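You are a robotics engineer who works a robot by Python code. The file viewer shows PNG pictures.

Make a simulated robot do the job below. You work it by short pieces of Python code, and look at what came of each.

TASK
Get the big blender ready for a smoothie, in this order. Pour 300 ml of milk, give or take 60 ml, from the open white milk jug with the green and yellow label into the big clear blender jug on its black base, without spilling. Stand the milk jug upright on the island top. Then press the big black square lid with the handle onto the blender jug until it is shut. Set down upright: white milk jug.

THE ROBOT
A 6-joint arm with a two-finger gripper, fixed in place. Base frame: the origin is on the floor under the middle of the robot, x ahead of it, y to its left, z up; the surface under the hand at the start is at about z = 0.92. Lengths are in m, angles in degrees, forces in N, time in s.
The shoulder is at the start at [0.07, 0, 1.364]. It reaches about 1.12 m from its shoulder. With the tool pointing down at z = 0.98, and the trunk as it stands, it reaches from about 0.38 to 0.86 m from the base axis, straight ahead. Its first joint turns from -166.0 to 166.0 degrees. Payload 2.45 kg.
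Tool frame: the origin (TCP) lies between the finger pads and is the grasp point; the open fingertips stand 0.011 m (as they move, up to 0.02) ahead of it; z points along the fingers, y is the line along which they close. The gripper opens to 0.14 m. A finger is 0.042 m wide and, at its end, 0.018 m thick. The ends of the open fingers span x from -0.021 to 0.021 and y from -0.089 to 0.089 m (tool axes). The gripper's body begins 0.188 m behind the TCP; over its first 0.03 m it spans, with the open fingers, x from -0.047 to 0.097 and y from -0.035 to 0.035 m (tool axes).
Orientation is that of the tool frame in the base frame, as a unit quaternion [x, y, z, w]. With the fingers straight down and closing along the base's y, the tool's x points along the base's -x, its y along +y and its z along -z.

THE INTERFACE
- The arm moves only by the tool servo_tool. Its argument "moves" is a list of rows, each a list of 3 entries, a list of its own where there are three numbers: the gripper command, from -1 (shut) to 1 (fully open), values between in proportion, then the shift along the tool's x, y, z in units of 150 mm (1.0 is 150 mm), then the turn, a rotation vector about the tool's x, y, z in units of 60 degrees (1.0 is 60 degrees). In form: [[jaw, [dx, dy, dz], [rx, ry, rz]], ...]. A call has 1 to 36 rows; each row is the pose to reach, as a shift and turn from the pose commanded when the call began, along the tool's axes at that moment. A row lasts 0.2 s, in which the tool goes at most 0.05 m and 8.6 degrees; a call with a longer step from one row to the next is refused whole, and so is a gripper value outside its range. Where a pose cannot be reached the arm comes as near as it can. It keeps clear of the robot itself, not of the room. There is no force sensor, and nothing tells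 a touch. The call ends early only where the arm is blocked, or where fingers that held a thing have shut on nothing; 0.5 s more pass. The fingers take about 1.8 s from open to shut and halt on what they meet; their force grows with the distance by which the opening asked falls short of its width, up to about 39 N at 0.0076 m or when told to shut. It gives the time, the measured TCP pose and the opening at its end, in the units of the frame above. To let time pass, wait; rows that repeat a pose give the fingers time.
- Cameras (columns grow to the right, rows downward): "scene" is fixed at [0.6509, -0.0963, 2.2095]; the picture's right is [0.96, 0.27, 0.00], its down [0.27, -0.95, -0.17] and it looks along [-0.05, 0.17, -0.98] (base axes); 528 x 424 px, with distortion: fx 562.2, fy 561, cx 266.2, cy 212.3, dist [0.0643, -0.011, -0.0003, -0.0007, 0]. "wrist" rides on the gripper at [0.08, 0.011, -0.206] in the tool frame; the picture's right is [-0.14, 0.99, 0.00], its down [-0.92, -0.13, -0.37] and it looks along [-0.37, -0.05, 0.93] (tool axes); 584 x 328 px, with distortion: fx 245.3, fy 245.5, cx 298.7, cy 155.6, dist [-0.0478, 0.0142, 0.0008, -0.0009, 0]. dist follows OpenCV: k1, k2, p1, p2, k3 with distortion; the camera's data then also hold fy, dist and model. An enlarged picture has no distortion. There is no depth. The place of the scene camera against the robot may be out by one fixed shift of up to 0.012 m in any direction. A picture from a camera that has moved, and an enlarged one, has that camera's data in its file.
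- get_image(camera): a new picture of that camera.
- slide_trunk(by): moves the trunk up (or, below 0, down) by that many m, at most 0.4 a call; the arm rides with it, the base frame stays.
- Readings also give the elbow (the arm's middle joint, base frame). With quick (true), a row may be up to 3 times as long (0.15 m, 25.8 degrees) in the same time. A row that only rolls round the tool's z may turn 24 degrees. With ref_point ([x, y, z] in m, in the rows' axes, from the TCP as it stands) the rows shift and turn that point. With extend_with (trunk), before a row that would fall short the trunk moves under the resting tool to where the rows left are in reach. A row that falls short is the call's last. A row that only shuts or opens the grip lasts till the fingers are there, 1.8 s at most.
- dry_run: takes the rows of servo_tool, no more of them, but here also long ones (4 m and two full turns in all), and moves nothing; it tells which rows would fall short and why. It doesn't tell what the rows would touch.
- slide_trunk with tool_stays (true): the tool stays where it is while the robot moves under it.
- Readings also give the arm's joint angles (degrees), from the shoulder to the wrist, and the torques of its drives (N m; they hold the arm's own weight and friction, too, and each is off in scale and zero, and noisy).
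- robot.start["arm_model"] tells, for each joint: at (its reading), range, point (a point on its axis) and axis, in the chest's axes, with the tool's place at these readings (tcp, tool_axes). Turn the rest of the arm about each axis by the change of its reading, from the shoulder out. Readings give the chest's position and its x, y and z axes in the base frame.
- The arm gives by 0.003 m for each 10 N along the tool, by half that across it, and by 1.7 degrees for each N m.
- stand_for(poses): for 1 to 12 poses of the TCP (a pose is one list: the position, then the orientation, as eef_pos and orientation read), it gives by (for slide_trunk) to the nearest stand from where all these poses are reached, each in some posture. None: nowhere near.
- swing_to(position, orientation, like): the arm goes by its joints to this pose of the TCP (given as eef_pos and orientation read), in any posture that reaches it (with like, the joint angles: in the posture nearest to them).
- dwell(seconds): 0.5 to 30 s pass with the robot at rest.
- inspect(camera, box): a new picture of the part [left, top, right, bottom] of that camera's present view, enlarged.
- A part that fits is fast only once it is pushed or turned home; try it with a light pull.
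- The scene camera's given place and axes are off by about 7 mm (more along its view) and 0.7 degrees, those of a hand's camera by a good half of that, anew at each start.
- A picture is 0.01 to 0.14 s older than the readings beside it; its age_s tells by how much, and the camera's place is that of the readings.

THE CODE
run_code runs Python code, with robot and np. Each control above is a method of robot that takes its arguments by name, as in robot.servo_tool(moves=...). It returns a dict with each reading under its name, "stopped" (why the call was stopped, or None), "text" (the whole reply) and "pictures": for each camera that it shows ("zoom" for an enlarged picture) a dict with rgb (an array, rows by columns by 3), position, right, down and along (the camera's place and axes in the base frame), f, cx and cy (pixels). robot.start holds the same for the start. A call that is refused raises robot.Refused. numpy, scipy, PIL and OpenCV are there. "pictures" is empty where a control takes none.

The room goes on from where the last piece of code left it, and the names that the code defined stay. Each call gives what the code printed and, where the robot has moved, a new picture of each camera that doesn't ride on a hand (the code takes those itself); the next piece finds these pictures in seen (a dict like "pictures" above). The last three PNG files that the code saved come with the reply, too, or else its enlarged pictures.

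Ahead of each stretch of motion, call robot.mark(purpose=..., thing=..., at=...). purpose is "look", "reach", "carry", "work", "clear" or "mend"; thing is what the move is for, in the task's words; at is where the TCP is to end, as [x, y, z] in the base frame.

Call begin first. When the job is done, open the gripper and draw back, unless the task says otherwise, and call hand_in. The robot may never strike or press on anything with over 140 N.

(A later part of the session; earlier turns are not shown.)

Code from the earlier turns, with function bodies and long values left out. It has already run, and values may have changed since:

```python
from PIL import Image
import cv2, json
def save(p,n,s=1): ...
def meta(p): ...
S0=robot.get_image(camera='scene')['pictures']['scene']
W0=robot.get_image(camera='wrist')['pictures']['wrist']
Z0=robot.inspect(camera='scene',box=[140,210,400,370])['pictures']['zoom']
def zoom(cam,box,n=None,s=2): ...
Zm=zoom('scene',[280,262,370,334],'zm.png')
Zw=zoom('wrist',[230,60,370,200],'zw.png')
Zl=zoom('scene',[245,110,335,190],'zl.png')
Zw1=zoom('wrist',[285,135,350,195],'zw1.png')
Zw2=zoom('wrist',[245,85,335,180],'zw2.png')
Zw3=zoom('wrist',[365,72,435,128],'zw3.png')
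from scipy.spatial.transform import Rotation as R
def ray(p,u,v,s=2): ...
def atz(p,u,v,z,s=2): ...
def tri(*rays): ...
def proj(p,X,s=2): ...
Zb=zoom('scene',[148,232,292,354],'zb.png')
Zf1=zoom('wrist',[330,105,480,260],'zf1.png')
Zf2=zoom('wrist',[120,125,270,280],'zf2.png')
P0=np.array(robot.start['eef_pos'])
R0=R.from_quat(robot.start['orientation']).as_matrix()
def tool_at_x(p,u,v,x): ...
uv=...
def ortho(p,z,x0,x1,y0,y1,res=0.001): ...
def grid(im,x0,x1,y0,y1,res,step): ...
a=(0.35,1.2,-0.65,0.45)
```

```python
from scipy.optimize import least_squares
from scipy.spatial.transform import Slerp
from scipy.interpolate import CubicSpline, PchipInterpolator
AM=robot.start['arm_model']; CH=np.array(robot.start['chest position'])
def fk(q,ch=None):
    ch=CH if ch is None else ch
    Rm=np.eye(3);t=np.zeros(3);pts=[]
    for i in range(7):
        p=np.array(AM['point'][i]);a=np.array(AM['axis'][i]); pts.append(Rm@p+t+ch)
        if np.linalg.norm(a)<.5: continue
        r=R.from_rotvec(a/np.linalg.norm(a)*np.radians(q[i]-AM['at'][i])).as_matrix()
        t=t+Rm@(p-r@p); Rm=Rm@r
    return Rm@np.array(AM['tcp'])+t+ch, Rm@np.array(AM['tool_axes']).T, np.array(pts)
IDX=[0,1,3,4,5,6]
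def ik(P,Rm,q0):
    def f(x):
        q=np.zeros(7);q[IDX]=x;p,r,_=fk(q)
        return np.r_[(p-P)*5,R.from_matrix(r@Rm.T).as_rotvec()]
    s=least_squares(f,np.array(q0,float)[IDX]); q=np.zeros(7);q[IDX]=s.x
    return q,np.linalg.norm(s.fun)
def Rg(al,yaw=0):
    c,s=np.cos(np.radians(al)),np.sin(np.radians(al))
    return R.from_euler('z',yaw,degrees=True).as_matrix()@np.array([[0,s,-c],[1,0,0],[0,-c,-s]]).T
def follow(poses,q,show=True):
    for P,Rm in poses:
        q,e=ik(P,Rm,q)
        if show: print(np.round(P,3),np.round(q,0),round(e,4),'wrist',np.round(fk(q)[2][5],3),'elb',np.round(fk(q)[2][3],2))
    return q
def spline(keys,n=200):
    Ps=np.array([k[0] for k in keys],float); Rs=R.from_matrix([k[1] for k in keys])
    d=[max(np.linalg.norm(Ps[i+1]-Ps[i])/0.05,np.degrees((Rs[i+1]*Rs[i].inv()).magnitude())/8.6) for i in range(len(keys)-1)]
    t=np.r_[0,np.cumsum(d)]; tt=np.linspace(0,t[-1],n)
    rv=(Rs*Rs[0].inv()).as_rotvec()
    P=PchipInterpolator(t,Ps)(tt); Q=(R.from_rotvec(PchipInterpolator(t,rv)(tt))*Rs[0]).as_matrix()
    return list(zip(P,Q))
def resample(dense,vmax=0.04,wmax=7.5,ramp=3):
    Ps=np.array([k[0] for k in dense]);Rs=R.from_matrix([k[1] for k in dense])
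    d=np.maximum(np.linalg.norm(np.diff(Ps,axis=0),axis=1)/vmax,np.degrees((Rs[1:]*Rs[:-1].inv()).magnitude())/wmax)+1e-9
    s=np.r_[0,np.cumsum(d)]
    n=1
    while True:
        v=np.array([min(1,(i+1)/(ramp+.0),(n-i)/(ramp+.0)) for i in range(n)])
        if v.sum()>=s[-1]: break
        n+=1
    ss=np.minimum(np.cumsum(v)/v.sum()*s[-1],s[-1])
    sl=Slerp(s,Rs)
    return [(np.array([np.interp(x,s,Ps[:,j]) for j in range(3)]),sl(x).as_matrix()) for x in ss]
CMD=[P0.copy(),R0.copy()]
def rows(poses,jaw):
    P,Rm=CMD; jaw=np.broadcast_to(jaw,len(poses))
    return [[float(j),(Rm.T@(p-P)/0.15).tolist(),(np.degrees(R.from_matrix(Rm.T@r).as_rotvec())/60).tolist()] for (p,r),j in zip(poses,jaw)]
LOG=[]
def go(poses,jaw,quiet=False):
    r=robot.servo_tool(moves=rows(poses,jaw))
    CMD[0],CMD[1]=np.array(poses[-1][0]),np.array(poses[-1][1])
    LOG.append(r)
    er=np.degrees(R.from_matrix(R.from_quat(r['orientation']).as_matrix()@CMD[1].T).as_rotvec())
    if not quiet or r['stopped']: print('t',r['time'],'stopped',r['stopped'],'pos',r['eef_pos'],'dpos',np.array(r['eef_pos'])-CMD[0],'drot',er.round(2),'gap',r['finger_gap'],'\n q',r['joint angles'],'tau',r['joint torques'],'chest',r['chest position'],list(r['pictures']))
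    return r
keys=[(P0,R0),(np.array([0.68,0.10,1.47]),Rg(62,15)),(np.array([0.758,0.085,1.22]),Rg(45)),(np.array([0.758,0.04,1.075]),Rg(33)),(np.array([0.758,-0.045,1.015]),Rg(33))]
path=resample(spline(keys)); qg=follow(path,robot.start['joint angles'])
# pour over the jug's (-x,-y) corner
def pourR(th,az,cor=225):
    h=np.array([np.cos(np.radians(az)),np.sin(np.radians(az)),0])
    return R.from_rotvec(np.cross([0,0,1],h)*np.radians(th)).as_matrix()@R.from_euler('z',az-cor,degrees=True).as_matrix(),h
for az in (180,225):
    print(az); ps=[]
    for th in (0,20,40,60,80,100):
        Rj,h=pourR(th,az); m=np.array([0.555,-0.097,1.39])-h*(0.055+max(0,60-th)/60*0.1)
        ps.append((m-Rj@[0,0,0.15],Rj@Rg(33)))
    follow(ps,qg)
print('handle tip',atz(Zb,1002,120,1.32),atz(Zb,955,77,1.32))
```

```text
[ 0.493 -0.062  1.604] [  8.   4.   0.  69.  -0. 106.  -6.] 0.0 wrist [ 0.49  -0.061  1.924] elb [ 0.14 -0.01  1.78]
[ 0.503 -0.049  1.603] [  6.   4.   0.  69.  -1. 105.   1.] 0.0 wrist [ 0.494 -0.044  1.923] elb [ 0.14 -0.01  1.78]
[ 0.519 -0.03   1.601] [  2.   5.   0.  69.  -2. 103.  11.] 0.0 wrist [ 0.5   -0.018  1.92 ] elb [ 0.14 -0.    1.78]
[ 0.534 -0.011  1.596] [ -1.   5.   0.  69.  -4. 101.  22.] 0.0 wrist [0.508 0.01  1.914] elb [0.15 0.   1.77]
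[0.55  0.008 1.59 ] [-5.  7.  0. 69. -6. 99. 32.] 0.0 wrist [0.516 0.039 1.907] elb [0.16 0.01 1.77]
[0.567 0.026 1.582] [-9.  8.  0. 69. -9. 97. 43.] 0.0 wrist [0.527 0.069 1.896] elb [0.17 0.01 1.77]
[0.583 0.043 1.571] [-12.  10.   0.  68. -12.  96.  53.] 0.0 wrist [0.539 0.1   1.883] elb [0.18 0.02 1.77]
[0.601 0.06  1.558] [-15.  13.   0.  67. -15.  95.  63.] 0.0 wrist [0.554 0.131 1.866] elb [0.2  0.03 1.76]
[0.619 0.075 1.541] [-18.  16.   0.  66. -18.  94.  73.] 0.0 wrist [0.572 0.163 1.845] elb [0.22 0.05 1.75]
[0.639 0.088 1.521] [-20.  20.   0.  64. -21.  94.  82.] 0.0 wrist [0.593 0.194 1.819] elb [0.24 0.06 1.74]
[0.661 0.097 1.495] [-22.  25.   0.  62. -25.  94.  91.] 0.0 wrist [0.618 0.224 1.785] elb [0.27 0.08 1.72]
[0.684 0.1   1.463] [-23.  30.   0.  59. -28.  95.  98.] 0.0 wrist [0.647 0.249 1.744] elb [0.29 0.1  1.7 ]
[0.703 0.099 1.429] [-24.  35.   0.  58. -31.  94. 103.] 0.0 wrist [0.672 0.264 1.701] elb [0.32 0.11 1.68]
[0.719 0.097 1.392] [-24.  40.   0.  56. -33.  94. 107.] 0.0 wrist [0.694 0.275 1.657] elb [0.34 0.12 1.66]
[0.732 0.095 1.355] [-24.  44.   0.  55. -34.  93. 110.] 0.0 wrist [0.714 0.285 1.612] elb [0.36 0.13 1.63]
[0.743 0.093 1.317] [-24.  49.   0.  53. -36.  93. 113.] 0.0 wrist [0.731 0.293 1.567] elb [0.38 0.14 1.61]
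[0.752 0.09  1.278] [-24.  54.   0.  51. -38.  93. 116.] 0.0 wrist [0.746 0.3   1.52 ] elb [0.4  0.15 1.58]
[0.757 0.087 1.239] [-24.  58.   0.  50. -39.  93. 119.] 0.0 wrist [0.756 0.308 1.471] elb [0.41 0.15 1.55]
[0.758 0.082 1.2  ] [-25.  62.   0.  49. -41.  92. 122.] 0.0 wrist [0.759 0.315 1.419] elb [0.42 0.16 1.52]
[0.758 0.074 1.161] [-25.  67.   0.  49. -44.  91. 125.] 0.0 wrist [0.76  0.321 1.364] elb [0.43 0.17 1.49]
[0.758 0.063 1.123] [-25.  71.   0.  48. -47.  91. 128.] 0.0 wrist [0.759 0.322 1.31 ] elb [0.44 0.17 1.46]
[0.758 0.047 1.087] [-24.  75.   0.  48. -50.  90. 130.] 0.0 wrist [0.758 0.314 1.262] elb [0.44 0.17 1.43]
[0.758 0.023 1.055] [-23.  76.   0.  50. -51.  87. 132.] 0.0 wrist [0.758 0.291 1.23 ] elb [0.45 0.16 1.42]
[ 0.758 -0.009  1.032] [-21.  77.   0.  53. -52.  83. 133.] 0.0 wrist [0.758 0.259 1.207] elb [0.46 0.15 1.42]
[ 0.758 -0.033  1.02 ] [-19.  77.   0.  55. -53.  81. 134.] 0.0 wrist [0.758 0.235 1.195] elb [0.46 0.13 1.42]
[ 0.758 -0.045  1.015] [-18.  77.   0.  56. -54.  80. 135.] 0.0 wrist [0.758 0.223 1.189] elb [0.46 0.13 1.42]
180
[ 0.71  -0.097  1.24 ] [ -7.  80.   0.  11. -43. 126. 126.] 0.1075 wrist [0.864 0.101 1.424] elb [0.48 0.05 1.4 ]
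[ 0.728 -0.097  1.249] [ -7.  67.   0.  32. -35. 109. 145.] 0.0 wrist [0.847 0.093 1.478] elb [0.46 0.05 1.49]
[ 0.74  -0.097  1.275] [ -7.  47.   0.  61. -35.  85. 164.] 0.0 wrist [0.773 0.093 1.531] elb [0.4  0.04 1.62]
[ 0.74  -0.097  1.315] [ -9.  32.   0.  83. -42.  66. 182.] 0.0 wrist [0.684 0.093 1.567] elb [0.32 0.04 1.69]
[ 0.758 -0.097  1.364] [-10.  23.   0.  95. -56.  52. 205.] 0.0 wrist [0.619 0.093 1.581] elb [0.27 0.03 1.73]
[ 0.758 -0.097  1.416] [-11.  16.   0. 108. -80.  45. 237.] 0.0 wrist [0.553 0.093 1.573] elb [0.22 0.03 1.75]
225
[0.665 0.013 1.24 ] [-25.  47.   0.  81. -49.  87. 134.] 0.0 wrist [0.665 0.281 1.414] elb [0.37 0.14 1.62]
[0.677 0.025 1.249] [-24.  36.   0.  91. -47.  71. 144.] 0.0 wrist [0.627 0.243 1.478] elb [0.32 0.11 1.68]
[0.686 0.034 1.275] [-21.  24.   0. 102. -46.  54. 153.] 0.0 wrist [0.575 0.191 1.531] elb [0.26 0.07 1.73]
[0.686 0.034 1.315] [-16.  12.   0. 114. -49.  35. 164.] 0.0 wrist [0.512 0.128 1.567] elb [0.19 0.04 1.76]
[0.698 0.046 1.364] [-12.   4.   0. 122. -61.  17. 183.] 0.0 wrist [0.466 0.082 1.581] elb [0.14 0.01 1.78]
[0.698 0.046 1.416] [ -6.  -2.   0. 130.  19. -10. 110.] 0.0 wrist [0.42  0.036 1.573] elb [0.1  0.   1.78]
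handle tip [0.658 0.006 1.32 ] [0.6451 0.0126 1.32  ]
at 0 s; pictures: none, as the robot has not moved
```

```python
RNG=np.array(AM['range'])
def margin(q): return np.min(np.minimum(q-RNG[:,0],RNG[:,1]-q)[IDX])
CAMP=np.array([0.08,0.011,-0.206]); CAMR=R0.T@np.array([W0['right'],W0['down'],W0['along']]).T
def wcam(P,Rm):
    c=Rm@CAMR; return dict(position=P+Rm@CAMP,right=c[:,0],down=c[:,1],along=c[:,2],f=245.3,cx=298.7,cy=155.6)
def segd(a,b,c,d):
    s=np.linspace(0,1,40)[:,None]; A=a+(b-a)*s; B=c+(d-c)*s
    return np.linalg.norm(A[:,None]-B[None],axis=2).min()
C=np.array([0.555,-0.097,0])
for cor in (315,340,360):
  for az in range(-135,100,22):
    q=qg.copy(); out=[]; mg=99; sing=99; emax=0
    q,_=ik(np.array([0.758,-0.045,1.25]),Rg(33),q)
    for th in range(20,101,10):
        Rj,h=pourR(th,az,cor); m=C+[0,0,1.39]-h*(0.055+max(0,60-th)/60*0.1)
        P=m-Rj@[0,0,0.15];Rm=Rj@Rg(33); q,e=ik(P,Rm,q); mg=min(mg,margin(q)); sing=min(sing,abs(q[5])); emax=max(e,emax)
        if th==80:
            pts=fk(q)[2]; fl=C+[0,0,1.11]
            out=[np.round(q),proj(wcam(P,Rm),fl,1)[0].round(),round(min(segd(pts[3],pts[5],fl,S0['position']),segd(pts[5],P,fl,S0['position'])),3),pts[5].round(2)]
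    print(cor,az,'mg %.0f sing %.0f e %.3f'%(mg,sing,emax),*out)
```

```text
315 -135 mg -51 sing 99 e 0.106 [ 16.  92.   0. -40.  63. 131. 180.] [450. 262.] 0.045 [ 0.73 -0.19  1.58]
315 -113 mg -45 sing 99 e 0.000 [  9.  91.   0. -39.  66. 142. 171.] [450. 262.] 0.013 [ 0.75 -0.11  1.58]
315 -91 mg -5 sing 99 e 0.000 [  3.  40.   0.  67.  26. 112. 107.] [450. 262.] 0.069 [ 0.75 -0.04  1.58]
315 -69 mg -11 sing 93 e 0.000 [ -3.  35.   0.  77.  14. 114.  90.] [450. 262.] 0.122 [0.71 0.03 1.58]
315 -47 mg -11 sing 79 e 0.000 [ -8.  27.   0.  89.   1. 111.  72.] [450. 262.] 0.168 [0.65 0.08 1.58]
315 -25 mg -6 sing 66 e 0.000 [-11.  18.   0. 103. -13. 104.  56.] [450. 262.] 0.18 [0.58 0.1  1.58]
315 -3 mg -7 sing 52 e 0.000 [-12.   9.   0. 116. -27.  95.  41.] [450. 262.] 0.189 [0.5  0.1  1.58]
315 19 mg -18 sing 23 e 0.000 [-10.  -0.   0. 127. -42.  82.  25.] [450. 262.] 0.193 [0.43 0.06 1.58]
315 41 mg -11 sing 6 e 0.000 [ -1.  -8.   0. 135. -55.  63.   8.] [450. 262.] 0.194 [0.38 0.   1.58]
315 63 mg -91 sing 11 e 0.000 [  13.  -10.    0.  137. -245.  -38.  170.] [450. 262.] 0.19 [ 0.36 -0.07  1.58]
315 85 mg -112 sing 10 e 0.000 [  26.   -6.    0.  133. -240.  -13.  141.] [450. 262.] 0.183 [ 0.36 -0.14  1.58]
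340 -135 mg -39 sing 99 e 0.056 [ 19.  96.   0. -31.  81. 128. 194.] [560. 278.] 0.075 [ 0.77 -0.24  1.48]
340 -113 mg -32 sing 99 e 0.000 [ 12.  93.   0. -26.  82. 140. 187.] [560. 278.] 0.011 [ 0.81 -0.15  1.48]
340 -91 mg -49 sing 99 e 0.000 [  4.  95.   0. -30.  91. 154. 190.] [560. 278.] 0.06 [ 0.81 -0.05  1.48]
340 -69 mg -27 sing 99 e 0.000 [ -3.  49.   0.  66.  17. 131. 104.] [560. 278.] 0.125 [0.77 0.04 1.48]
340 -47 mg -23 sing 95 e 0.000 [-10.  41.   0.  81.  -2. 126.  86.] [560. 278.] 0.178 [0.71 0.11 1.48]
340 -25 mg -14 sing 82 e 0.000 [-15.  31.   0.  99. -18. 116.  72.] [560. 278.] 0.187 [0.62 0.15 1.48]
340 -3 mg -1 sing 68 e 0.000 [-19.  21.   0. 116. -34. 104.  63.] [560. 278.] 0.194 [0.52 0.16 1.48]
340 19 mg -10 sing 54 e 0.000 [-19.  11.   0. 132. -52.  90.  57.] [560. 278.] 0.197 [0.43 0.13 1.48]
340 41 mg -17 sing 34 e 0.000 [-12.   0.   0. 145. -75.  73.  52.] [560. 278.] 0.197 [0.35 0.06 1.48]
340 63 mg -51 sing 24 e 0.000 [   6.   -6.    0.  152. -109.   51.   53.] [560. 278.] 0.194 [ 0.31 -0.02  1.48]
340 85 mg -95 sing 26 e 0.000 [  28.   -4.    0.  150. -166.   35.   79.] [560. 278.] 0.187 [ 0.3  -0.12  1.48]
360 -135 mg -32 sing 99 e 0.000 [ 21.  61.   0.  55.  69. 117. 155.] [717. 315.] 0.093 [ 0.77 -0.26  1.39]
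360 -113 mg -43 sing 99 e 0.000 [ 13.  99.   0. -24.  98. 137. 204.] [717. 315.] 0.021 [ 0.81 -0.17  1.39]
360 -91 mg -100 sing 99 e 0.000 [  5. 101.   0. -27. -72. 210.  32.] [717. 315.] 0.051 [ 0.82 -0.07  1.39]
360 -69 mg -37 sing 99 e 0.000 [ -2.  58.   0.  62.  23. 142. 118.] [717. 315.] 0.117 [0.79 0.03 1.39]
360 -47 mg -31 sing 99 e 0.000 [ -9.  50.   0.  78.  -2. 136.  97.] [717. 315.] 0.175 [0.73 0.11 1.39]
360 -25 mg -20 sing 93 e 0.000 [-16.  41.   0.  96. -21. 125.  85.] [717. 315.] 0.183 [0.64 0.16 1.39]
360 -3 mg -6 sing 80 e 0.000 [-20.  32.   0. 115. -37. 112.  79.] [717. 315.] 0.189 [0.54 0.17 1.39]
360 19 mg 2 sing 67 e 0.000 [-22.  24.   0. 132. -55.  99.  79.] [717. 315.] 0.193 [0.44 0.15 1.39]
360 41 mg -11 sing 55 e 0.000 [-16.  16.   0. 148. -81.  87.  83.] [717. 315.] 0.193 [0.36 0.09 1.39]
360 63 mg -14 sing 46 e 0.000 [   1.   11.    0.  158. -120.   79.   89.] [717. 315.] 0.19 [ 0.3  -0.    1.39]
360 85 mg -47 sing 43 e 0.000 [  26.   12.    0.  157. -168.   73.   96.] [717. 315.] 0.185 [ 0.28 -0.1   1.39]
at 0 s; pictures: none, as the robot has not moved
```

```python
CH0=CH.copy()
for dz in (0,0.055):
 CH[:]=CH0+[0,0,dz]
 for al in (33,27):
  for cor in (285,300,315):
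   for az in (-60,-40,-20,0):
    q,_=ik(np.array([0.758,-0.045,1.25]),Rg(al),qg); o=[]
    for th in range(20,111,10):
        Rj,h=pourR(th,az,cor); m=C+[0,0,1.39]-h*(0.055+max(0,60-th)/60*0.1)
        P=m-Rj@[0,0,0.15];Rm=Rj@Rg(al); q,e=ik(P,Rm,q)
        if th>=80:o.append(round(q[5]))
        if th==90: uv=proj(wcam(P,Rm),C+[0,0,1.11],1)[0].round()
    print(dz,al,cor,az,o,uv)
CH[:]=CH0
```

```text
0 33 285 -60 [91, 99, 107, 116] [362. 290.]
0 33 285 -40 [92, 102, 112, 122] [362. 290.]
0 33 285 -20 [92, 102, 113, 123] [362. 290.]
0 33 285 0 [88, 98, 109, 119] [362. 290.]
0 33 300 -60 [102, 110, 117, 125] [406. 292.]
0 33 300 -40 [101, 110, 119, 127] [406. 292.]
0 33 300 -20 [96, 106, 116, 125] [406. 292.]
0 33 300 0 [89, 99, 109, 118] [406. 292.]
0 33 315 -60 [113, 120, 127, 134] [456. 298.]
0 33 315 -40 [109, 117, 125, 133] [456. 298.]
0 33 315 -20 [102, 111, 119, 128] [456. 298.]
0 33 315 0 [93, 102, 110, 118] [456. 298.]
0 27 285 -60 [89, 97, 105, 113] [358. 269.]
0 27 285 -40 [89, 99, 109, 118] [358. 269.]
0 27 285 -20 [87, 98, 109, 119] [358. 269.]
0 27 285 0 [-83, -94, -105, -115] [358. 269.]
0 27 300 -60 [101, 108, 116, 123] [399. 271.]
0 27 300 -40 [98, 107, 116, 125] [399. 271.]
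0 27 300 -20 [93, 103, 112, 122] [399. 271.]
0 27 300 0 [85, 95, 105, 114] [399. 271.]
0 27 315 -60 [113, 119, 126, 133] [446. 278.]
0 27 315 -40 [107, 115, 123, 131] [446. 278.]
0 27 315 -20 [100, 108, 116, 124] [446. 278.]
0 27 315 0 [90, 98, 107, 114] [446. 278.]
0.055 33 285 -60 [84, 92, 101, 109] [362. 290.]
0.055 33 285 -40 [85, 95, 105, 115] [362. 290.]
0.055 33 285 -20 [83, 94, 105, 115] [362. 290.]
0.055 33 285 0 [-79, -91, -101, -112] [362. 290.]
0.055 33 300 -60 [95, 103, 111, 119] [406. 292.]
0.055 33 300 -40 [93, 102, 112, 121] [406. 292.]
0.055 33 300 -20 [89, 99, 108, 118] [406. 292.]
0.055 33 300 0 [82, 92, 102, 111] [406. 292.]
0.055 33 315 -60 [106, 113, 121, 128] [456. 298.]
0.055 33 315 -40 [102, 110, 119, 127] [456. 298.]
0.055 33 315 -20 [95, 104, 113, 121] [456. 298.]
0.055 33 315 0 [86, 95, 104, 112] [456. 298.]
0.055 27 285 -60 [81, 90, 98, 107] [358. 269.]
0.055 27 285 -40 [81, 91, 101, 111] [358. 269.]
0.055 27 285 -20 [79, 90, 101, 112] [358. 269.]
0.055 27 285 0 [75, 86, 97, 108] [358. 269.]
0.055 27 300 -60 [94, 101, 109, 117] [399. 271.]
0.055 27 300 -40 [90, 99, 109, 118] [399. 271.]
0.055 27 300 -20 [85, 95, 105, 114] [399. 271.]
0.055 27 300 0 [77, 88, 98, 107] [399. 271.]
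0.055 27 315 -60 [106, 113, 120, 127] [446. 278.]
0.055 27 315 -40 [100, 108, 116, 124] [446. 278.]
0.055 27 315 -20 [92, 101, 109, 118] [446. 278.]
0.055 27 315 0 [82, 91, 100, 108] [446. 278.]
at 0 s; pictures: none, as the robot has not moved
```

```python
robot.mark(purpose='reach',thing='white milk jug',at=[0.758,-0.045,1.015])
r=go(path[:14],1.0)
W1=robot.get_image(camera='wrist')['pictures']['wrist']; save(W1,'w1.png',2); print(meta(W1))
```

```text
t 3.3 stopped None pos [0.7155, 0.0953, 1.3923] dpos [-0.0034 -0.0022  0.0002] drot [ 0.03 -0.15 -0.05] gap 0.1401 
 q [-23.7, 39.2, 0.0, 57.6, -32.8, 93.0, 107.3] tau [-1.85, -25.0, -1.24, -13.77, -1.02, 0.27, 0.18] chest [0.0397, -0.0013, 1.3633] []
{'position': array([0.7023, 0.2755, 1.517 ]), 'right': array([0.9965, 0.0176, 0.082 ]), 'down': array([-0.0575, -0.5678,  0.8212]), 'along': array([ 0.061 , -0.823 , -0.5648]), 'f': 245.3, 'cx': 298.7, 'cy': 155.6, 'fy': 245.5, 'dist': array([-0.0478,  0.0142,  0.0008, -0.0009,  0.    ]), 'model': 'radial', 'age_s': 0.046}
at 3 s; pictures: scene, w1.png
```

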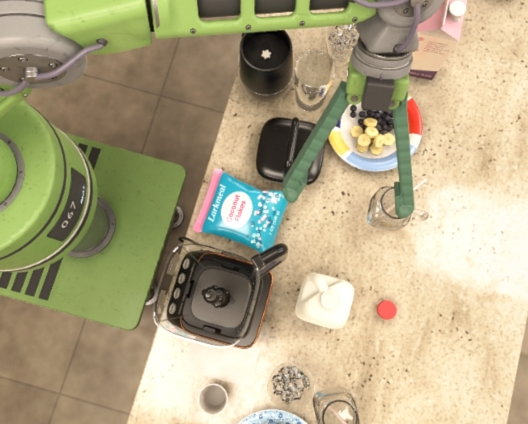

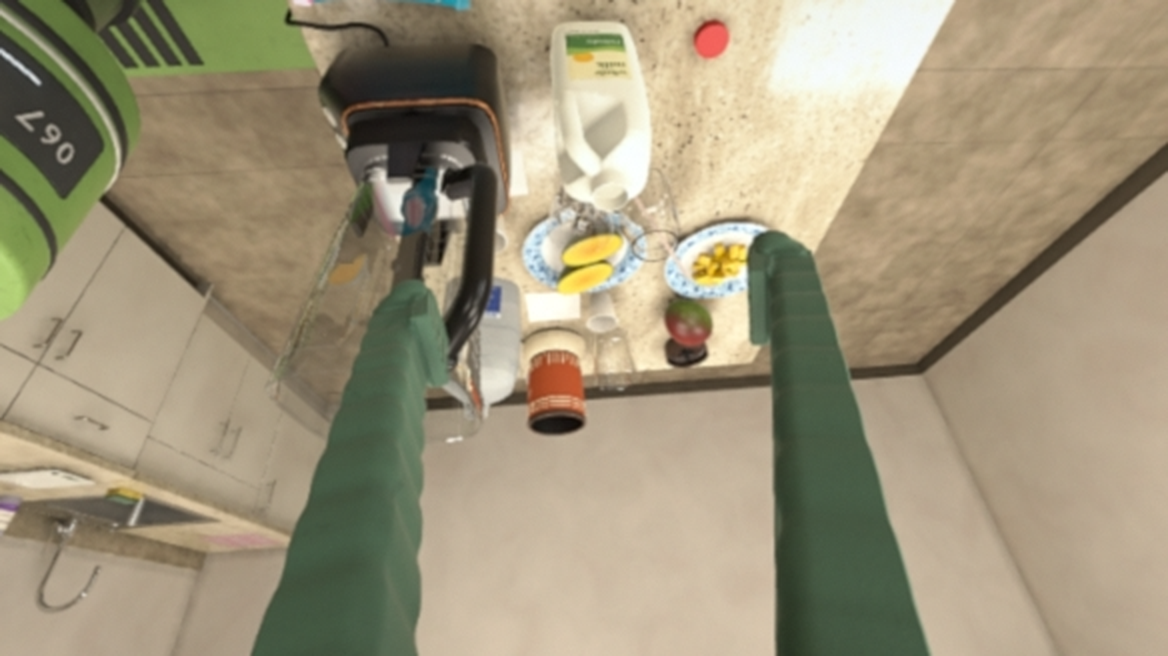

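```python
Z1m=zoom('wrist',[260,2,380,112],'z1m.png')
Z1b=zoom('wrist',[110,60,270,250],'z1b.png')
Z1f=zoom('scene',[270,70,440,230],'z1f.png')
r1=robot.get_image(camera='wrist'); print(r1['text'])
```

```text
taken
at 3 s; pictures: z1m.png, z1b.png, z1f.png
```

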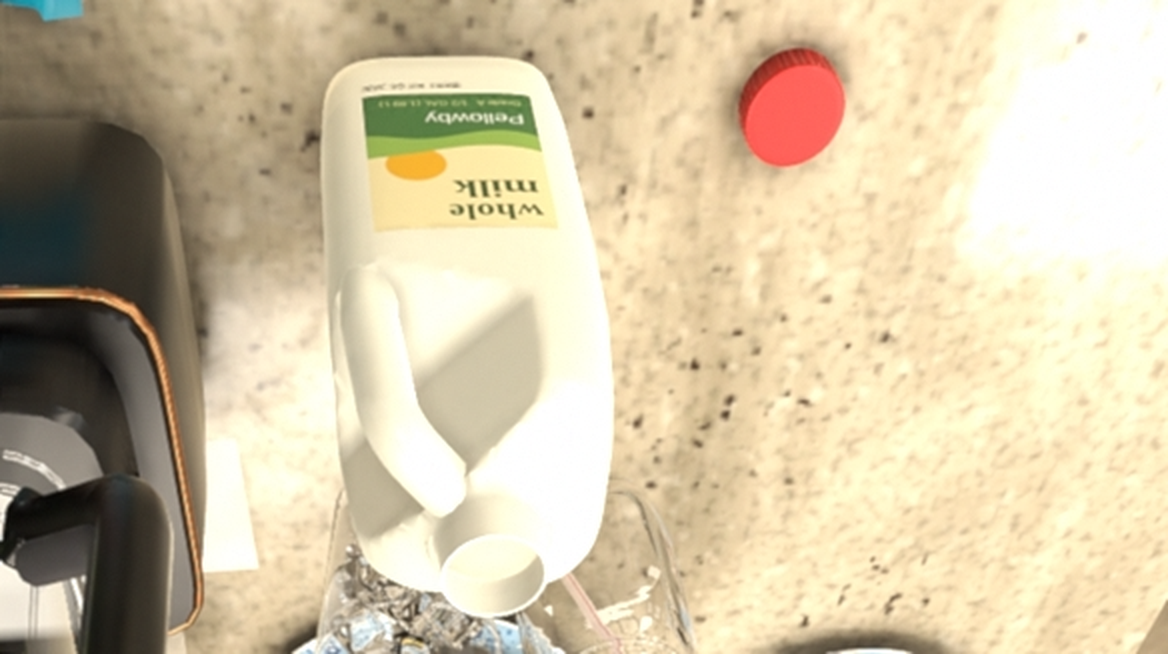

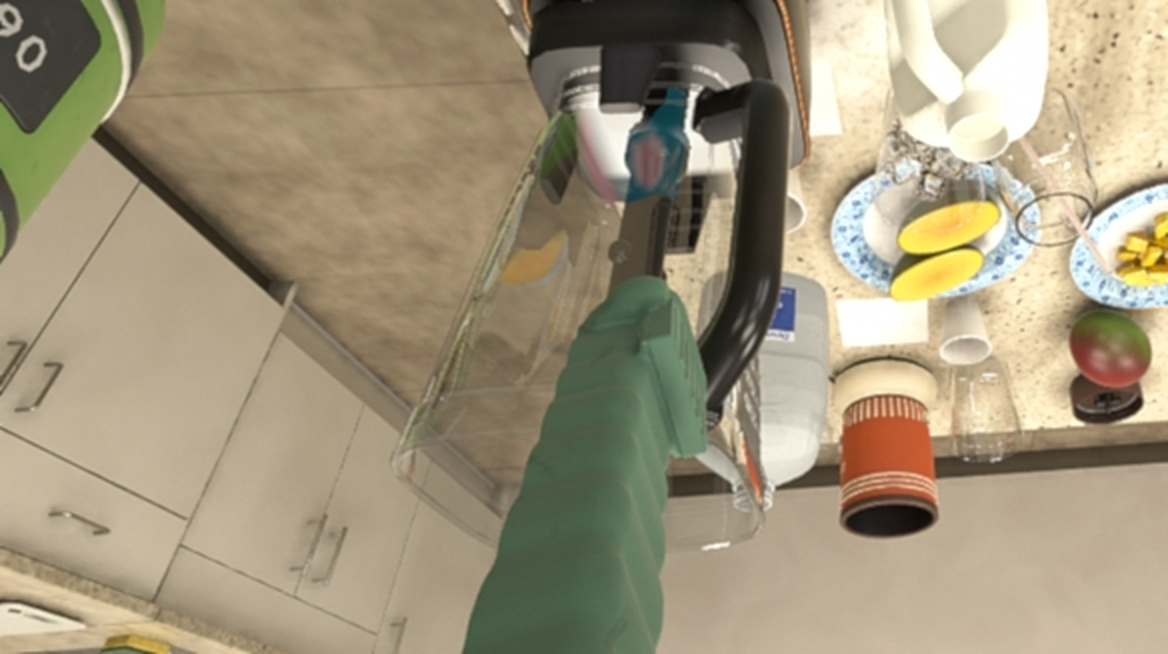

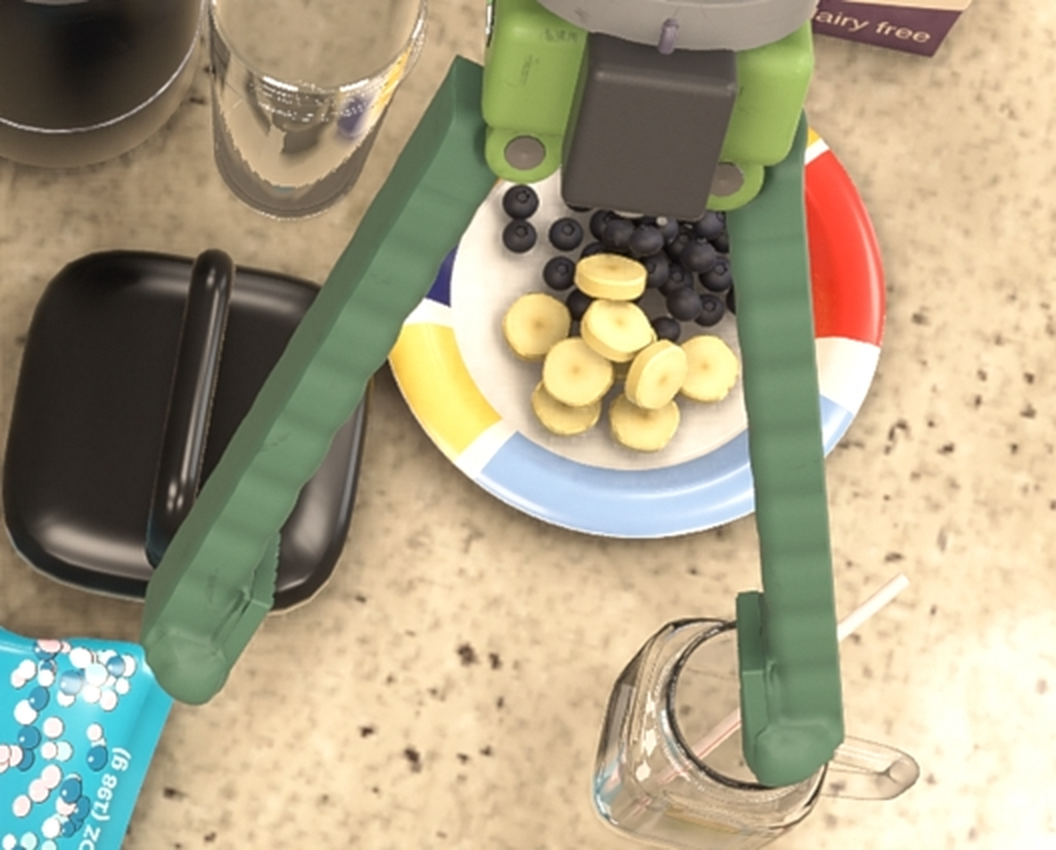

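```python
Z1t=zoom('wrist',[300,0,470,130])
SZ=[zoom('scene',b) for b in ([270,170,400,275],[270,255,400,360],[370,230,500,335],[370,320,500,424],[150,330,280,424],[190,70,320,175])]
def gray(im):
    g=cv2.cvtColor(im,cv2.COLOR_RGB2GRAY).astype(np.float32); return cv2.GaussianBlur(g,(0,0),1.6)-cv2.GaussianBlur(g,(0,0),8)
def inside(p,X,m=3):
    uv=proj(p,X,1);h,w=p['rgb'].shape[:2]; return np.all((uv>m)&(uv<[w-m,h-m]))
def match(pa,pb,x,y,z=0.915,hw=0.018,sr=0.02,res=0.0006):
    cs=lambda h:np.array([[x+a*h,y+b*h,z] for a in(-1,1) for b in(-1,1)])
    if not inside(pa,cs(hw)) or not inside(pb,cs(hw+0.006)): return None
    A=gray(ortho(pa,z,x-hw,x+hw,y-hw,y+hw,res));B=gray(ortho(pb,z,x-hw-sr,x+hw+sr,y-hw-sr,y+hw+sr,res))
    m=cv2.matchTemplate(B,A,cv2.TM_CCOEFF_NORMED);_,mx,_,l=cv2.minMaxLoc(m)
    return mx,np.array([x+l[0]*res-sr,y-(l[1]*res-sr),z])
cand=[(x,y) for x in np.arange(0.68,1.1,0.04) for y in np.arange(0.05,0.16,0.04)]+[(x,y) for x in np.arange(0.87,1.15,0.04) for y in np.arange(-0.18,-0.05,0.04)]+[(x,y) for x in np.arange(0.70,0.79,0.04) for y in (0.19,0.23,0.26)]+[(0.46,0.23),(0.49,0.27),(0.46,0.31),(0.49,0.33),(0.45,-0.25),(0.47,-0.3),(0.52,-0.31),(0.47,-0.35),(0.52,-0.35),(0.98,0),(1.03,0)]
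TM=[]
for x,y in cand:
    best={}
    for ps in SZ:
        for key,lst in (('0',[Zw1,Zw2,Zw3,Zw,Zf1,Zf2]),('1',[Z1m,Z1t])):
            for pw in lst:
                m=match(ps,pw,x,y)
                if m and m[0]>0.7 and m[0]>best.get(key,(0,))[0]: best[key]=(m[0],ps,pw,m[1])
    if best:
        ps=list(best.values())[0][1]
        TM.append([(ps,proj(ps,[x,y,0.915])[0])]+[(b[2],proj(b[2],b[3])[0]) for b in best.values()])
        print(round(x,2),round(y,2),{k:(round(b[0],2),(b[3][:2]-[x,y]).round(4)) for k,b in best.items()})
print('mouth',tri(ray(Zw1,597,510),ray(Z1m,493,575)),'cap',tri(ray(Z0,1002,505),ray(Z1m,792,114)))
```

```text
0.68 0.05 {'0': (0.73, array([-0.0098, -0.0028]))}
0.68 0.09 {'0': (0.96, array([-0.0092, -0.0034]))}
0.68 0.13 {'0': (0.95, array([-0.0098, -0.0034]))}
0.72 0.09 {'0': (0.78, array([-0.0104, -0.0028]))}
0.72 0.13 {'0': (0.9, array([-0.011, -0.004]))}
0.76 0.09 {'0': (0.87, array([-0.0104, -0.0028]))}
0.76 0.13 {'0': (0.86, array([-0.0104, -0.0034]))}
0.8 0.13 {'0': (0.88, array([-0.011 , -0.0028]))}
0.84 0.13 {'0': (0.85, array([-0.0116, -0.0034]))}
0.88 0.05 {'0': (0.85, array([-0.0122, -0.0022]))}
0.88 0.09 {'0': (0.78, array([-0.0122, -0.0022]))}
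0.92 0.05 {'0': (0.93, array([-0.0128, -0.0016]))}
0.92 0.13 {'0': (0.79, array([-0.0128, -0.0028]))}
0.96 0.05 {'0': (0.95, array([-0.014 , -0.0022]))}
1.0 0.05 {'0': (0.93, array([-0.0146, -0.0016]))}
1.0 0.13 {'0': (0.7, array([-0.0146, -0.0034]))}
1.04 0.05 {'0': (0.9, array([-0.0152, -0.0022]))}
1.08 0.05 {'0': (0.94, array([-0.0164, -0.0016]))}
1.08 0.09 {'0': (0.77, array([-0.0164, -0.0022]))}
1.08 0.13 {'0': (0.76, array([-0.017 , -0.0028]))}
0.87 -0.1 {'1': (0.97, array([-0.014 ,  0.0026]))}
0.87 -0.06 {'1': (0.95, array([-0.0134,  0.002 ]))}
0.91 -0.1 {'0': (0.71, array([-0.0116, -0.0016])), '1': (0.97, array([-0.0146,  0.0026]))}
0.95 -0.18 {'0': (0.96, array([-0.0128,  0.0008])), '1': (0.98, array([-0.0152,  0.0038]))}
0.95 -0.14 {'0': (0.93, array([-0.0128,  0.0002])), '1': (0.96, array([-0.0152,  0.0032]))}
0.95 -0.1 {'0': (0.95, array([-0.0128, -0.0004])), '1': (0.97, array([-0.0152,  0.0026]))}
0.95 -0.06 {'0': (0.94, array([-0.0134, -0.0004])), '1': (0.89, array([-0.0152,  0.002 ]))}
0.99 -0.18 {'0': (0.93, array([-0.0134,  0.0008])), '1': (0.96, array([-0.0158,  0.0044]))}
0.99 -0.14 {'0': (0.97, array([-0.0134,  0.0002])), '1': (0.98, array([-0.0152,  0.0032]))}
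0.99 -0.1 {'0': (0.93, array([-0.0134,  0.0002])), '1': (0.89, array([-0.0158,  0.0032]))}
0.99 -0.06 {'0': (0.97, array([-0.014 , -0.0004])), '1': (0.79, array([-0.0158,  0.002 ]))}
1.03 -0.18 {'0': (0.95, array([-0.014 ,  0.0008])), '1': (0.97, array([-0.0164,  0.0044]))}
1.03 -0.14 {'0': (0.91, array([-0.014 ,  0.0008])), '1': (0.95, array([-0.0164,  0.0038]))}
1.03 -0.1 {'0': (0.94, array([-0.0146,  0.0002])), '1': (0.79, array([-0.0164,  0.0032]))}
1.03 -0.06 {'0': (0.93, array([-0.0146, -0.0004]))}
1.07 -0.18 {'0': (0.92, array([-0.0146,  0.0014])), '1': (0.96, array([-0.017 ,  0.0044]))}
1.07 -0.14 {'0': (0.94, array([-0.0152,  0.0008])), '1': (0.96, array([-0.017 ,  0.0038]))}
1.07 -0.1 {'0': (0.96, array([-0.0152,  0.0002])), '1': (0.73, array([-0.017 ,  0.0032]))}
1.07 -0.06 {'0': (0.93, array([-0.0152, -0.0004]))}
1.11 -0.18 {'0': (0.94, array([-0.0152,  0.0014])), '1': (0.95, array([-0.0176,  0.005 ]))}
1.11 -0.14 {'0': (0.94, array([-0.0158,  0.0008])), '1': (0.95, array([-0.0176,  0.0038]))}
1.11 -0.1 {'0': (0.93, array([-0.0158,  0.0002])), '1': (0.83, array([-0.0176,  0.0032]))}
1.11 -0.06 {'0': (0.93, array([-0.0164,  0.0002]))}
0.49 0.27 {'0': (0.9, array([-0.0086, -0.0058]))}
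0.47 -0.3 {'0': (0.87, array([-0.0062, -0.0004]))}
0.52 -0.31 {'0': (0.82, array([-0.0062, -0.0004]))}
0.52 -0.35 {'0': (0.71, array([-0.0056, -0.0004]))}
0.98 0 {'0': (0.94, array([-0.014 , -0.0016])), '1': (0.86, array([-0.0152,  0.0014]))}
1.03 0 {'0': (0.96, array([-0.0152, -0.001 ]))}
mouth (array([ 0.7495, -0.0442,  1.1678]), [0.0012, 0.0012]) cap (array([ 0.9042, -0.0205,  0.9209]), [0.0067, 0.0067])
at 3 s; pictures: 026_zoom.png, 027_zoom.png, 028_zoom.png
```

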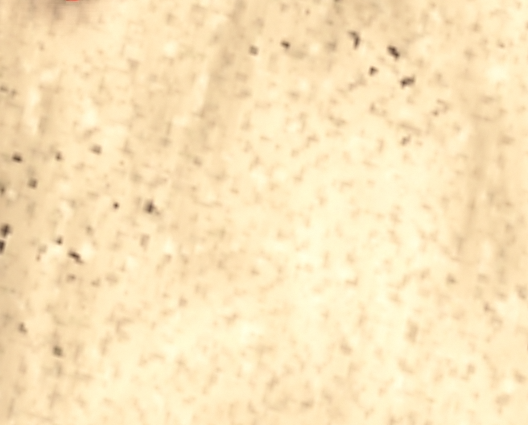

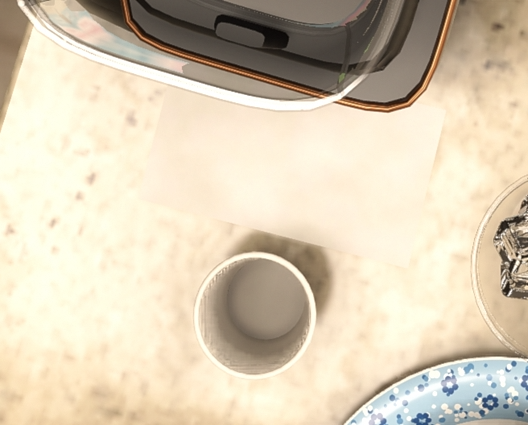

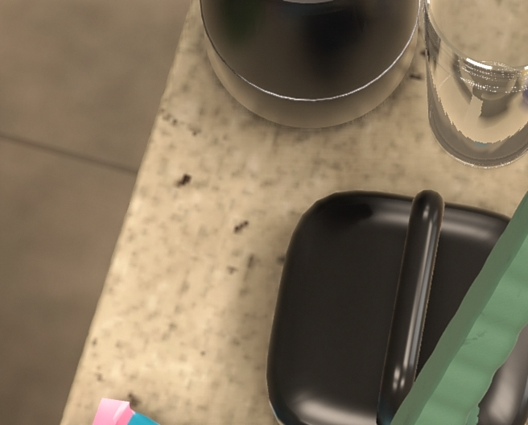

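```python
def is_scene(p): return abs(p['position'][2]-2.2095)<1e-3
def corr(p,x=None):
    x=CX if x is None else x
    e=x[:6] if is_scene(p) else x[6:12]
    A=np.array([p['right'],p['down'],p['along']]).T
    B=A@R.from_rotvec(e[3:]).as_matrix(); q=dict(p)
    q['position']=np.array(p['position'])+A@e[:3]; q['right'],q['down'],q['along']=B.T
    return q
def pose(r): return np.array(r['eef_pos']),R.from_quat(r['orientation']).as_matrix()
PO1=pose(LOG[0]); PO0=(P0,R0)
FM=[[(Zm,(597,443)),(Zw1,(597,510)),(Z1m,(493,575))],[(Zb,(446,435)),(Zw2,(581,353))],[(Z0,(1002,505)),(Z1m,(792,114))],
    [(Z0,(188,318)),(Zw,(599,70))],[(Z0,(132,501)),(Zw,(456,91))],[(Z0,(478,307)),(Zw1,(675,301))]]
# points on the tool: (picture, pixel, pose, which, side)
TP=[(Z1f,(525,152),PO1,0,-1),(Z1f,(725,180),PO1,0,1),(Zf1,(452,280),PO0,1,1),(Zf2,(708,278),PO0,1,-1),(Z1f,(738,593),PO1,1,1),(Zf1,(449,130),PO0,2,1),(Zf2,(668,140),PO0,2,-1)]
def resid(x):
    out=[x[:3]/[.008,.008,.012],x[3:6]/np.radians(.6),x[6:9]/.003,x[9:12]/np.radians(.35),[(x[12]-0.92)/.005]]
    cache={}
    def c(p):
        if id(p) not in cache: cache[id(p)]=corr(p,x)
        return cache[id(p)]
    for t in TM:
        X=np.array([atz(c(p),*uv,x[12]) for p,uv in t]); out.append(((X-X.mean(0))[:,:2]/0.0012).ravel())
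    for t in FM:
        rs=[ray(c(p),*uv) for p,uv in t];X,_=tri(*rs)
        out+= [np.cross(X-o,d)/0.0007 for o,d in rs]
    for p,uv,(P,Rm),w,sd in TP:
        v=[x[13:16],x[16:19],x[16:19]*[-1,1,1]][w]*[1,sd,1]; o,d=ray(c(p),*uv); out.append(np.cross(P+Rm@v-o,d)/0.0007)
    out.append((x[13:16]-[-.02,.02,-.195])/.01)
    return np.concatenate(out)
CX=np.r_[np.zeros(12),0.92,-.02,.02,-.195,-.0155,.0645,-.024]
def BA():
    global CX
    s=least_squares(resid,CX,x_scale=0.01);CX=s.x;print(CX,'cost',s.cost,len(s.fun));print('sd',np.sqrt(np.diag(np.linalg.inv(s.jac.T@s.jac))))
    for t in FM: print(tri(*[ray(corr(p),*uv) for p,uv in t]))
BA()
def T(*obs): return tri(*[ray(corr(p),*uv) for p,uv in obs])
def aty(p,u,v,y,ax=1):
    o,d=ray(corr(p),u,v); return o+d*(y-o[ax])/d[ax]
```

```text
[ 0.0033  0.0044  0.024   0.0028 -0.0062  0.0014  0.0022  0.0101  0.0036  0.0034  0.0007  0.0043  0.9305 -0.0285  0.0222 -0.1802 -0.0134  0.0561
 -0.0472] cost 25.55453729770189 310
sd [0.0025 0.0021 0.0035 0.0023 0.0029 0.0029 0.0006 0.001  0.0024 0.0017 0.0022 0.0029 0.0036 0.0056 0.0005 0.004  0.0004 0.0006 0.0022]
(array([ 0.7511, -0.044 ,  1.1814]), [0.0006, 0.001, 0.0012])
(array([ 0.5588, -0.0943,  1.3378]), [0.0005, 0.0005])
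(array([ 0.8958, -0.0201,  0.9432]), [0.0002, 0.0002])
(array([ 0.4626, -0.0468,  1.0305]), [0.0001, 0.0001])
(array([ 0.4626, -0.1414,  1.0299]), [0.0002, 0.0002])
(array([ 0.6167, -0.0286,  1.3604]), [0.0001, 0.0001])
at 3 s; pictures: none, as the robot has not moved
```

```python
TP=[(Z1f,(525,152),PO1,0,-1),(Z1f,(725,180),PO1,0,1),(Zf1,(452,280),PO0,1,1),(Zf2,(708,278),PO0,1,-1),(Z1f,(737,593),PO1,2,1),(Z1f,(741,672),PO1,1,1),(Z1f,(272,609),PO1,1,-1),(Z1f,(279,533),PO1,2,-1),(Zf1,(449,130),PO0,2,1),(Zf2,(668,140),PO0,2,-1)]
BA()
```

```text
[ 0.0015  0.0002  0.0167  0.0015 -0.0055  0.0011  0.0022  0.0012  0.0013 -0.0029  0.0018  0.0046  0.9234 -0.021   0.0226 -0.1809 -0.0152  0.0623
 -0.0276] cost 9.975763647821454 319
sd [0.0024 0.002  0.0034 0.0022 0.0027 0.0025 0.0006 0.0009 0.0023 0.0016 0.0021 0.0025 0.0035 0.0042 0.0005 0.0032 0.0003 0.0004 0.0019]
(array([ 0.7515, -0.0422,  1.1736]), [0.0003, 0.0004, 0.0003])
(array([ 0.5553, -0.0932,  1.3294]), [0.0002, 0.0002])
(array([ 0.8976, -0.0181,  0.9364]), [0.0, 0.0])
(array([ 0.4589, -0.0452,  1.0235]), [0.0002, 0.0002])
(array([ 0.4589, -0.1408,  1.0224]), [0.0, 0.0])
(array([ 0.6144, -0.0262,  1.352 ]), [0.0005, 0.0005])
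at 3 s; pictures: none, as the robot has not moved
```

```python
cz=lambda p,u,v,z: atz(corr(p),u,v,z)
print('outline shoulder z=1.09')
for uv in [(866,370),(838,500),(800,650),(720,210),(640,786),(780,230),(850,300),(740,755)]: print(uv,cz(Zm,*uv,1.09))
print('z=1.04',[cz(Zm,*uv,1.04) for uv in [(440,135),(560,162),(700,204)]])
print('z=.935',[cz(Zm,*uv,.935) for uv in [(265,255),(220,400),(183,550),(280,688),(430,735),(600,782)]])
print('mouth',[cz(Zm,*uv,1.1735) for uv in [(480,443),(714,443),(597,326),(597,561)]])
print('label',[aty(Z1m,*uv,0.007) for uv in [(363,96),(530,96),(375,229),(558,226),(378,262),(530,292),(541,385)]])
print('jar rim',T((S0,(795,406)),(Zf1,(492,316))), cz(Z1f,595,790,0.93),cz(Z1f,640,655,1.01),cz(Z1f,667,700,1.05))
print('handle tip',cz(Zb,1002,120,1.32),cz(Zb,955,77,1.32),'base',cz(Zb,895,330,1.06),cz(Zb,775,770,1.06))
print(tau0:=LOG[0]['joint torques'])
```

```text
outline shoulder z=1.09
(866, 370) [ 0.7993 -0.0147  1.09  ]
(838, 500) [ 0.8001 -0.0365  1.09  ]
(800, 650) [ 0.8002 -0.0617  1.09  ]
(720, 210) [0.7696 0.0042 1.09  ]
(640, 786) [ 0.7805 -0.09    1.09  ]
(780, 230) [0.78   0.0037 1.09  ]
(850, 300) [ 0.794  -0.0043  1.09  ]
(740, 755) [ 0.7949 -0.0807  1.09  ]
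z=1.04 [array([0.7249, 0.0079, 1.04  ]), array([0.7462, 0.009 , 1.04  ]), array([0.7714, 0.0086, 1.04  ])]
z=.935 [array([ 0.7056, -0.0137,  0.935 ]), array([ 0.7046, -0.0422,  0.935 ]), array([ 0.7052, -0.071 ,  0.935 ]), array([ 0.7294, -0.0905,  0.935 ]), array([ 0.7585, -0.0912,  0.935 ]), array([ 0.7912, -0.0909,  0.935 ])]
mouth [array([ 0.7344, -0.0474,  1.1735]), array([ 0.7686, -0.0376,  1.1735]), array([ 0.747 , -0.0254,  1.1735]), array([ 0.756 , -0.0596,  1.1735])]
label [array([0.7215, 0.007 , 0.9645]), array([0.7843, 0.007 , 0.9678]), array([0.7211, 0.007 , 1.0549]), array([0.7836, 0.007 , 1.0567]), array([0.721 , 0.007 , 1.0747]), array([0.7695, 0.007 , 1.0949]), array([0.7672, 0.007 , 1.1441])]
jar rim (array([0.8449, 0.191 , 1.0511]), [0.0009, 0.0009]) [0.8087 0.1678 0.93  ] [0.8028 0.2097 1.01  ] [0.8121 0.185  1.05  ]
handle tip [0.6536 0.0071 1.32  ] [0.6409 0.0135 1.32  ] base [ 0.6407 -0.0297  1.06  ] [ 0.6416 -0.1577  1.06  ]
[-1.85, -25.0, -1.24, -13.77, -1.02, 0.27, 0.18]
at 3 s; pictures: none, as the robot has not moved
```

```python
print(Z1m['position'],Z1t['position'],W1['position'],wcam(*PO1)['position'])
G=np.array([0.752,-0.0413,1.015]); AL=31; RG=Rg(AL)
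keys=[tuple(CMD),(np.array([0.750,0.085,1.22]),Rg(45)),(np.array([0.752,0.045,1.085]),Rg(34))]
p2=resample(spline(keys)); print(len(p2))
print(robot.dry_run(moves=rows(p2+[(G,RG)],1.0))['text'])
r=go(p2,1.0)
W2=robot.get_image(camera='wrist')['pictures']['wrist']; save(W2,'w2.png',2); print(meta(W2))
Z2m=zoom('wrist',[200,50,400,290],'z2m.png')
```

```text
[0.7023 0.2755 1.517 ] [0.7023 0.2755 1.517 ] [0.7023 0.2755 1.517 ] [0.7014 0.2769 1.518 ]
10
every row is in reach
t 5.8 stopped None pos [0.7527, 0.0442, 1.0854] dpos [ 0.0007 -0.0008  0.0004] drot [-0.06  0.11  0.03] gap 0.1401 
 q [-24.3, 73.1, 0.0, 51.1, -49.2, 88.1, 130.9] tau [-0.61, -30.71, -1.39, -11.21, -1.34, 0.74, 0.15] chest [0.04, -0.0008, 1.3633] []
{'position': array([0.7635, 0.2584, 1.133 ]), 'right': array([ 0.991 , -0.0749,  0.1112]), 'down': array([-0.1246, -0.2075,  0.9702]), 'along': array([-0.0496, -0.9754, -0.215 ]), 'f': 245.3, 'cx': 298.7, 'cy': 155.6, 'fy': 245.5, 'dist': array([-0.0478,  0.0142,  0.0008, -0.0009,  0.    ]), 'model': 'radial', 'age_s': 0.04}
at 6 s; pictures: scene, w2.png, z2m.png
```

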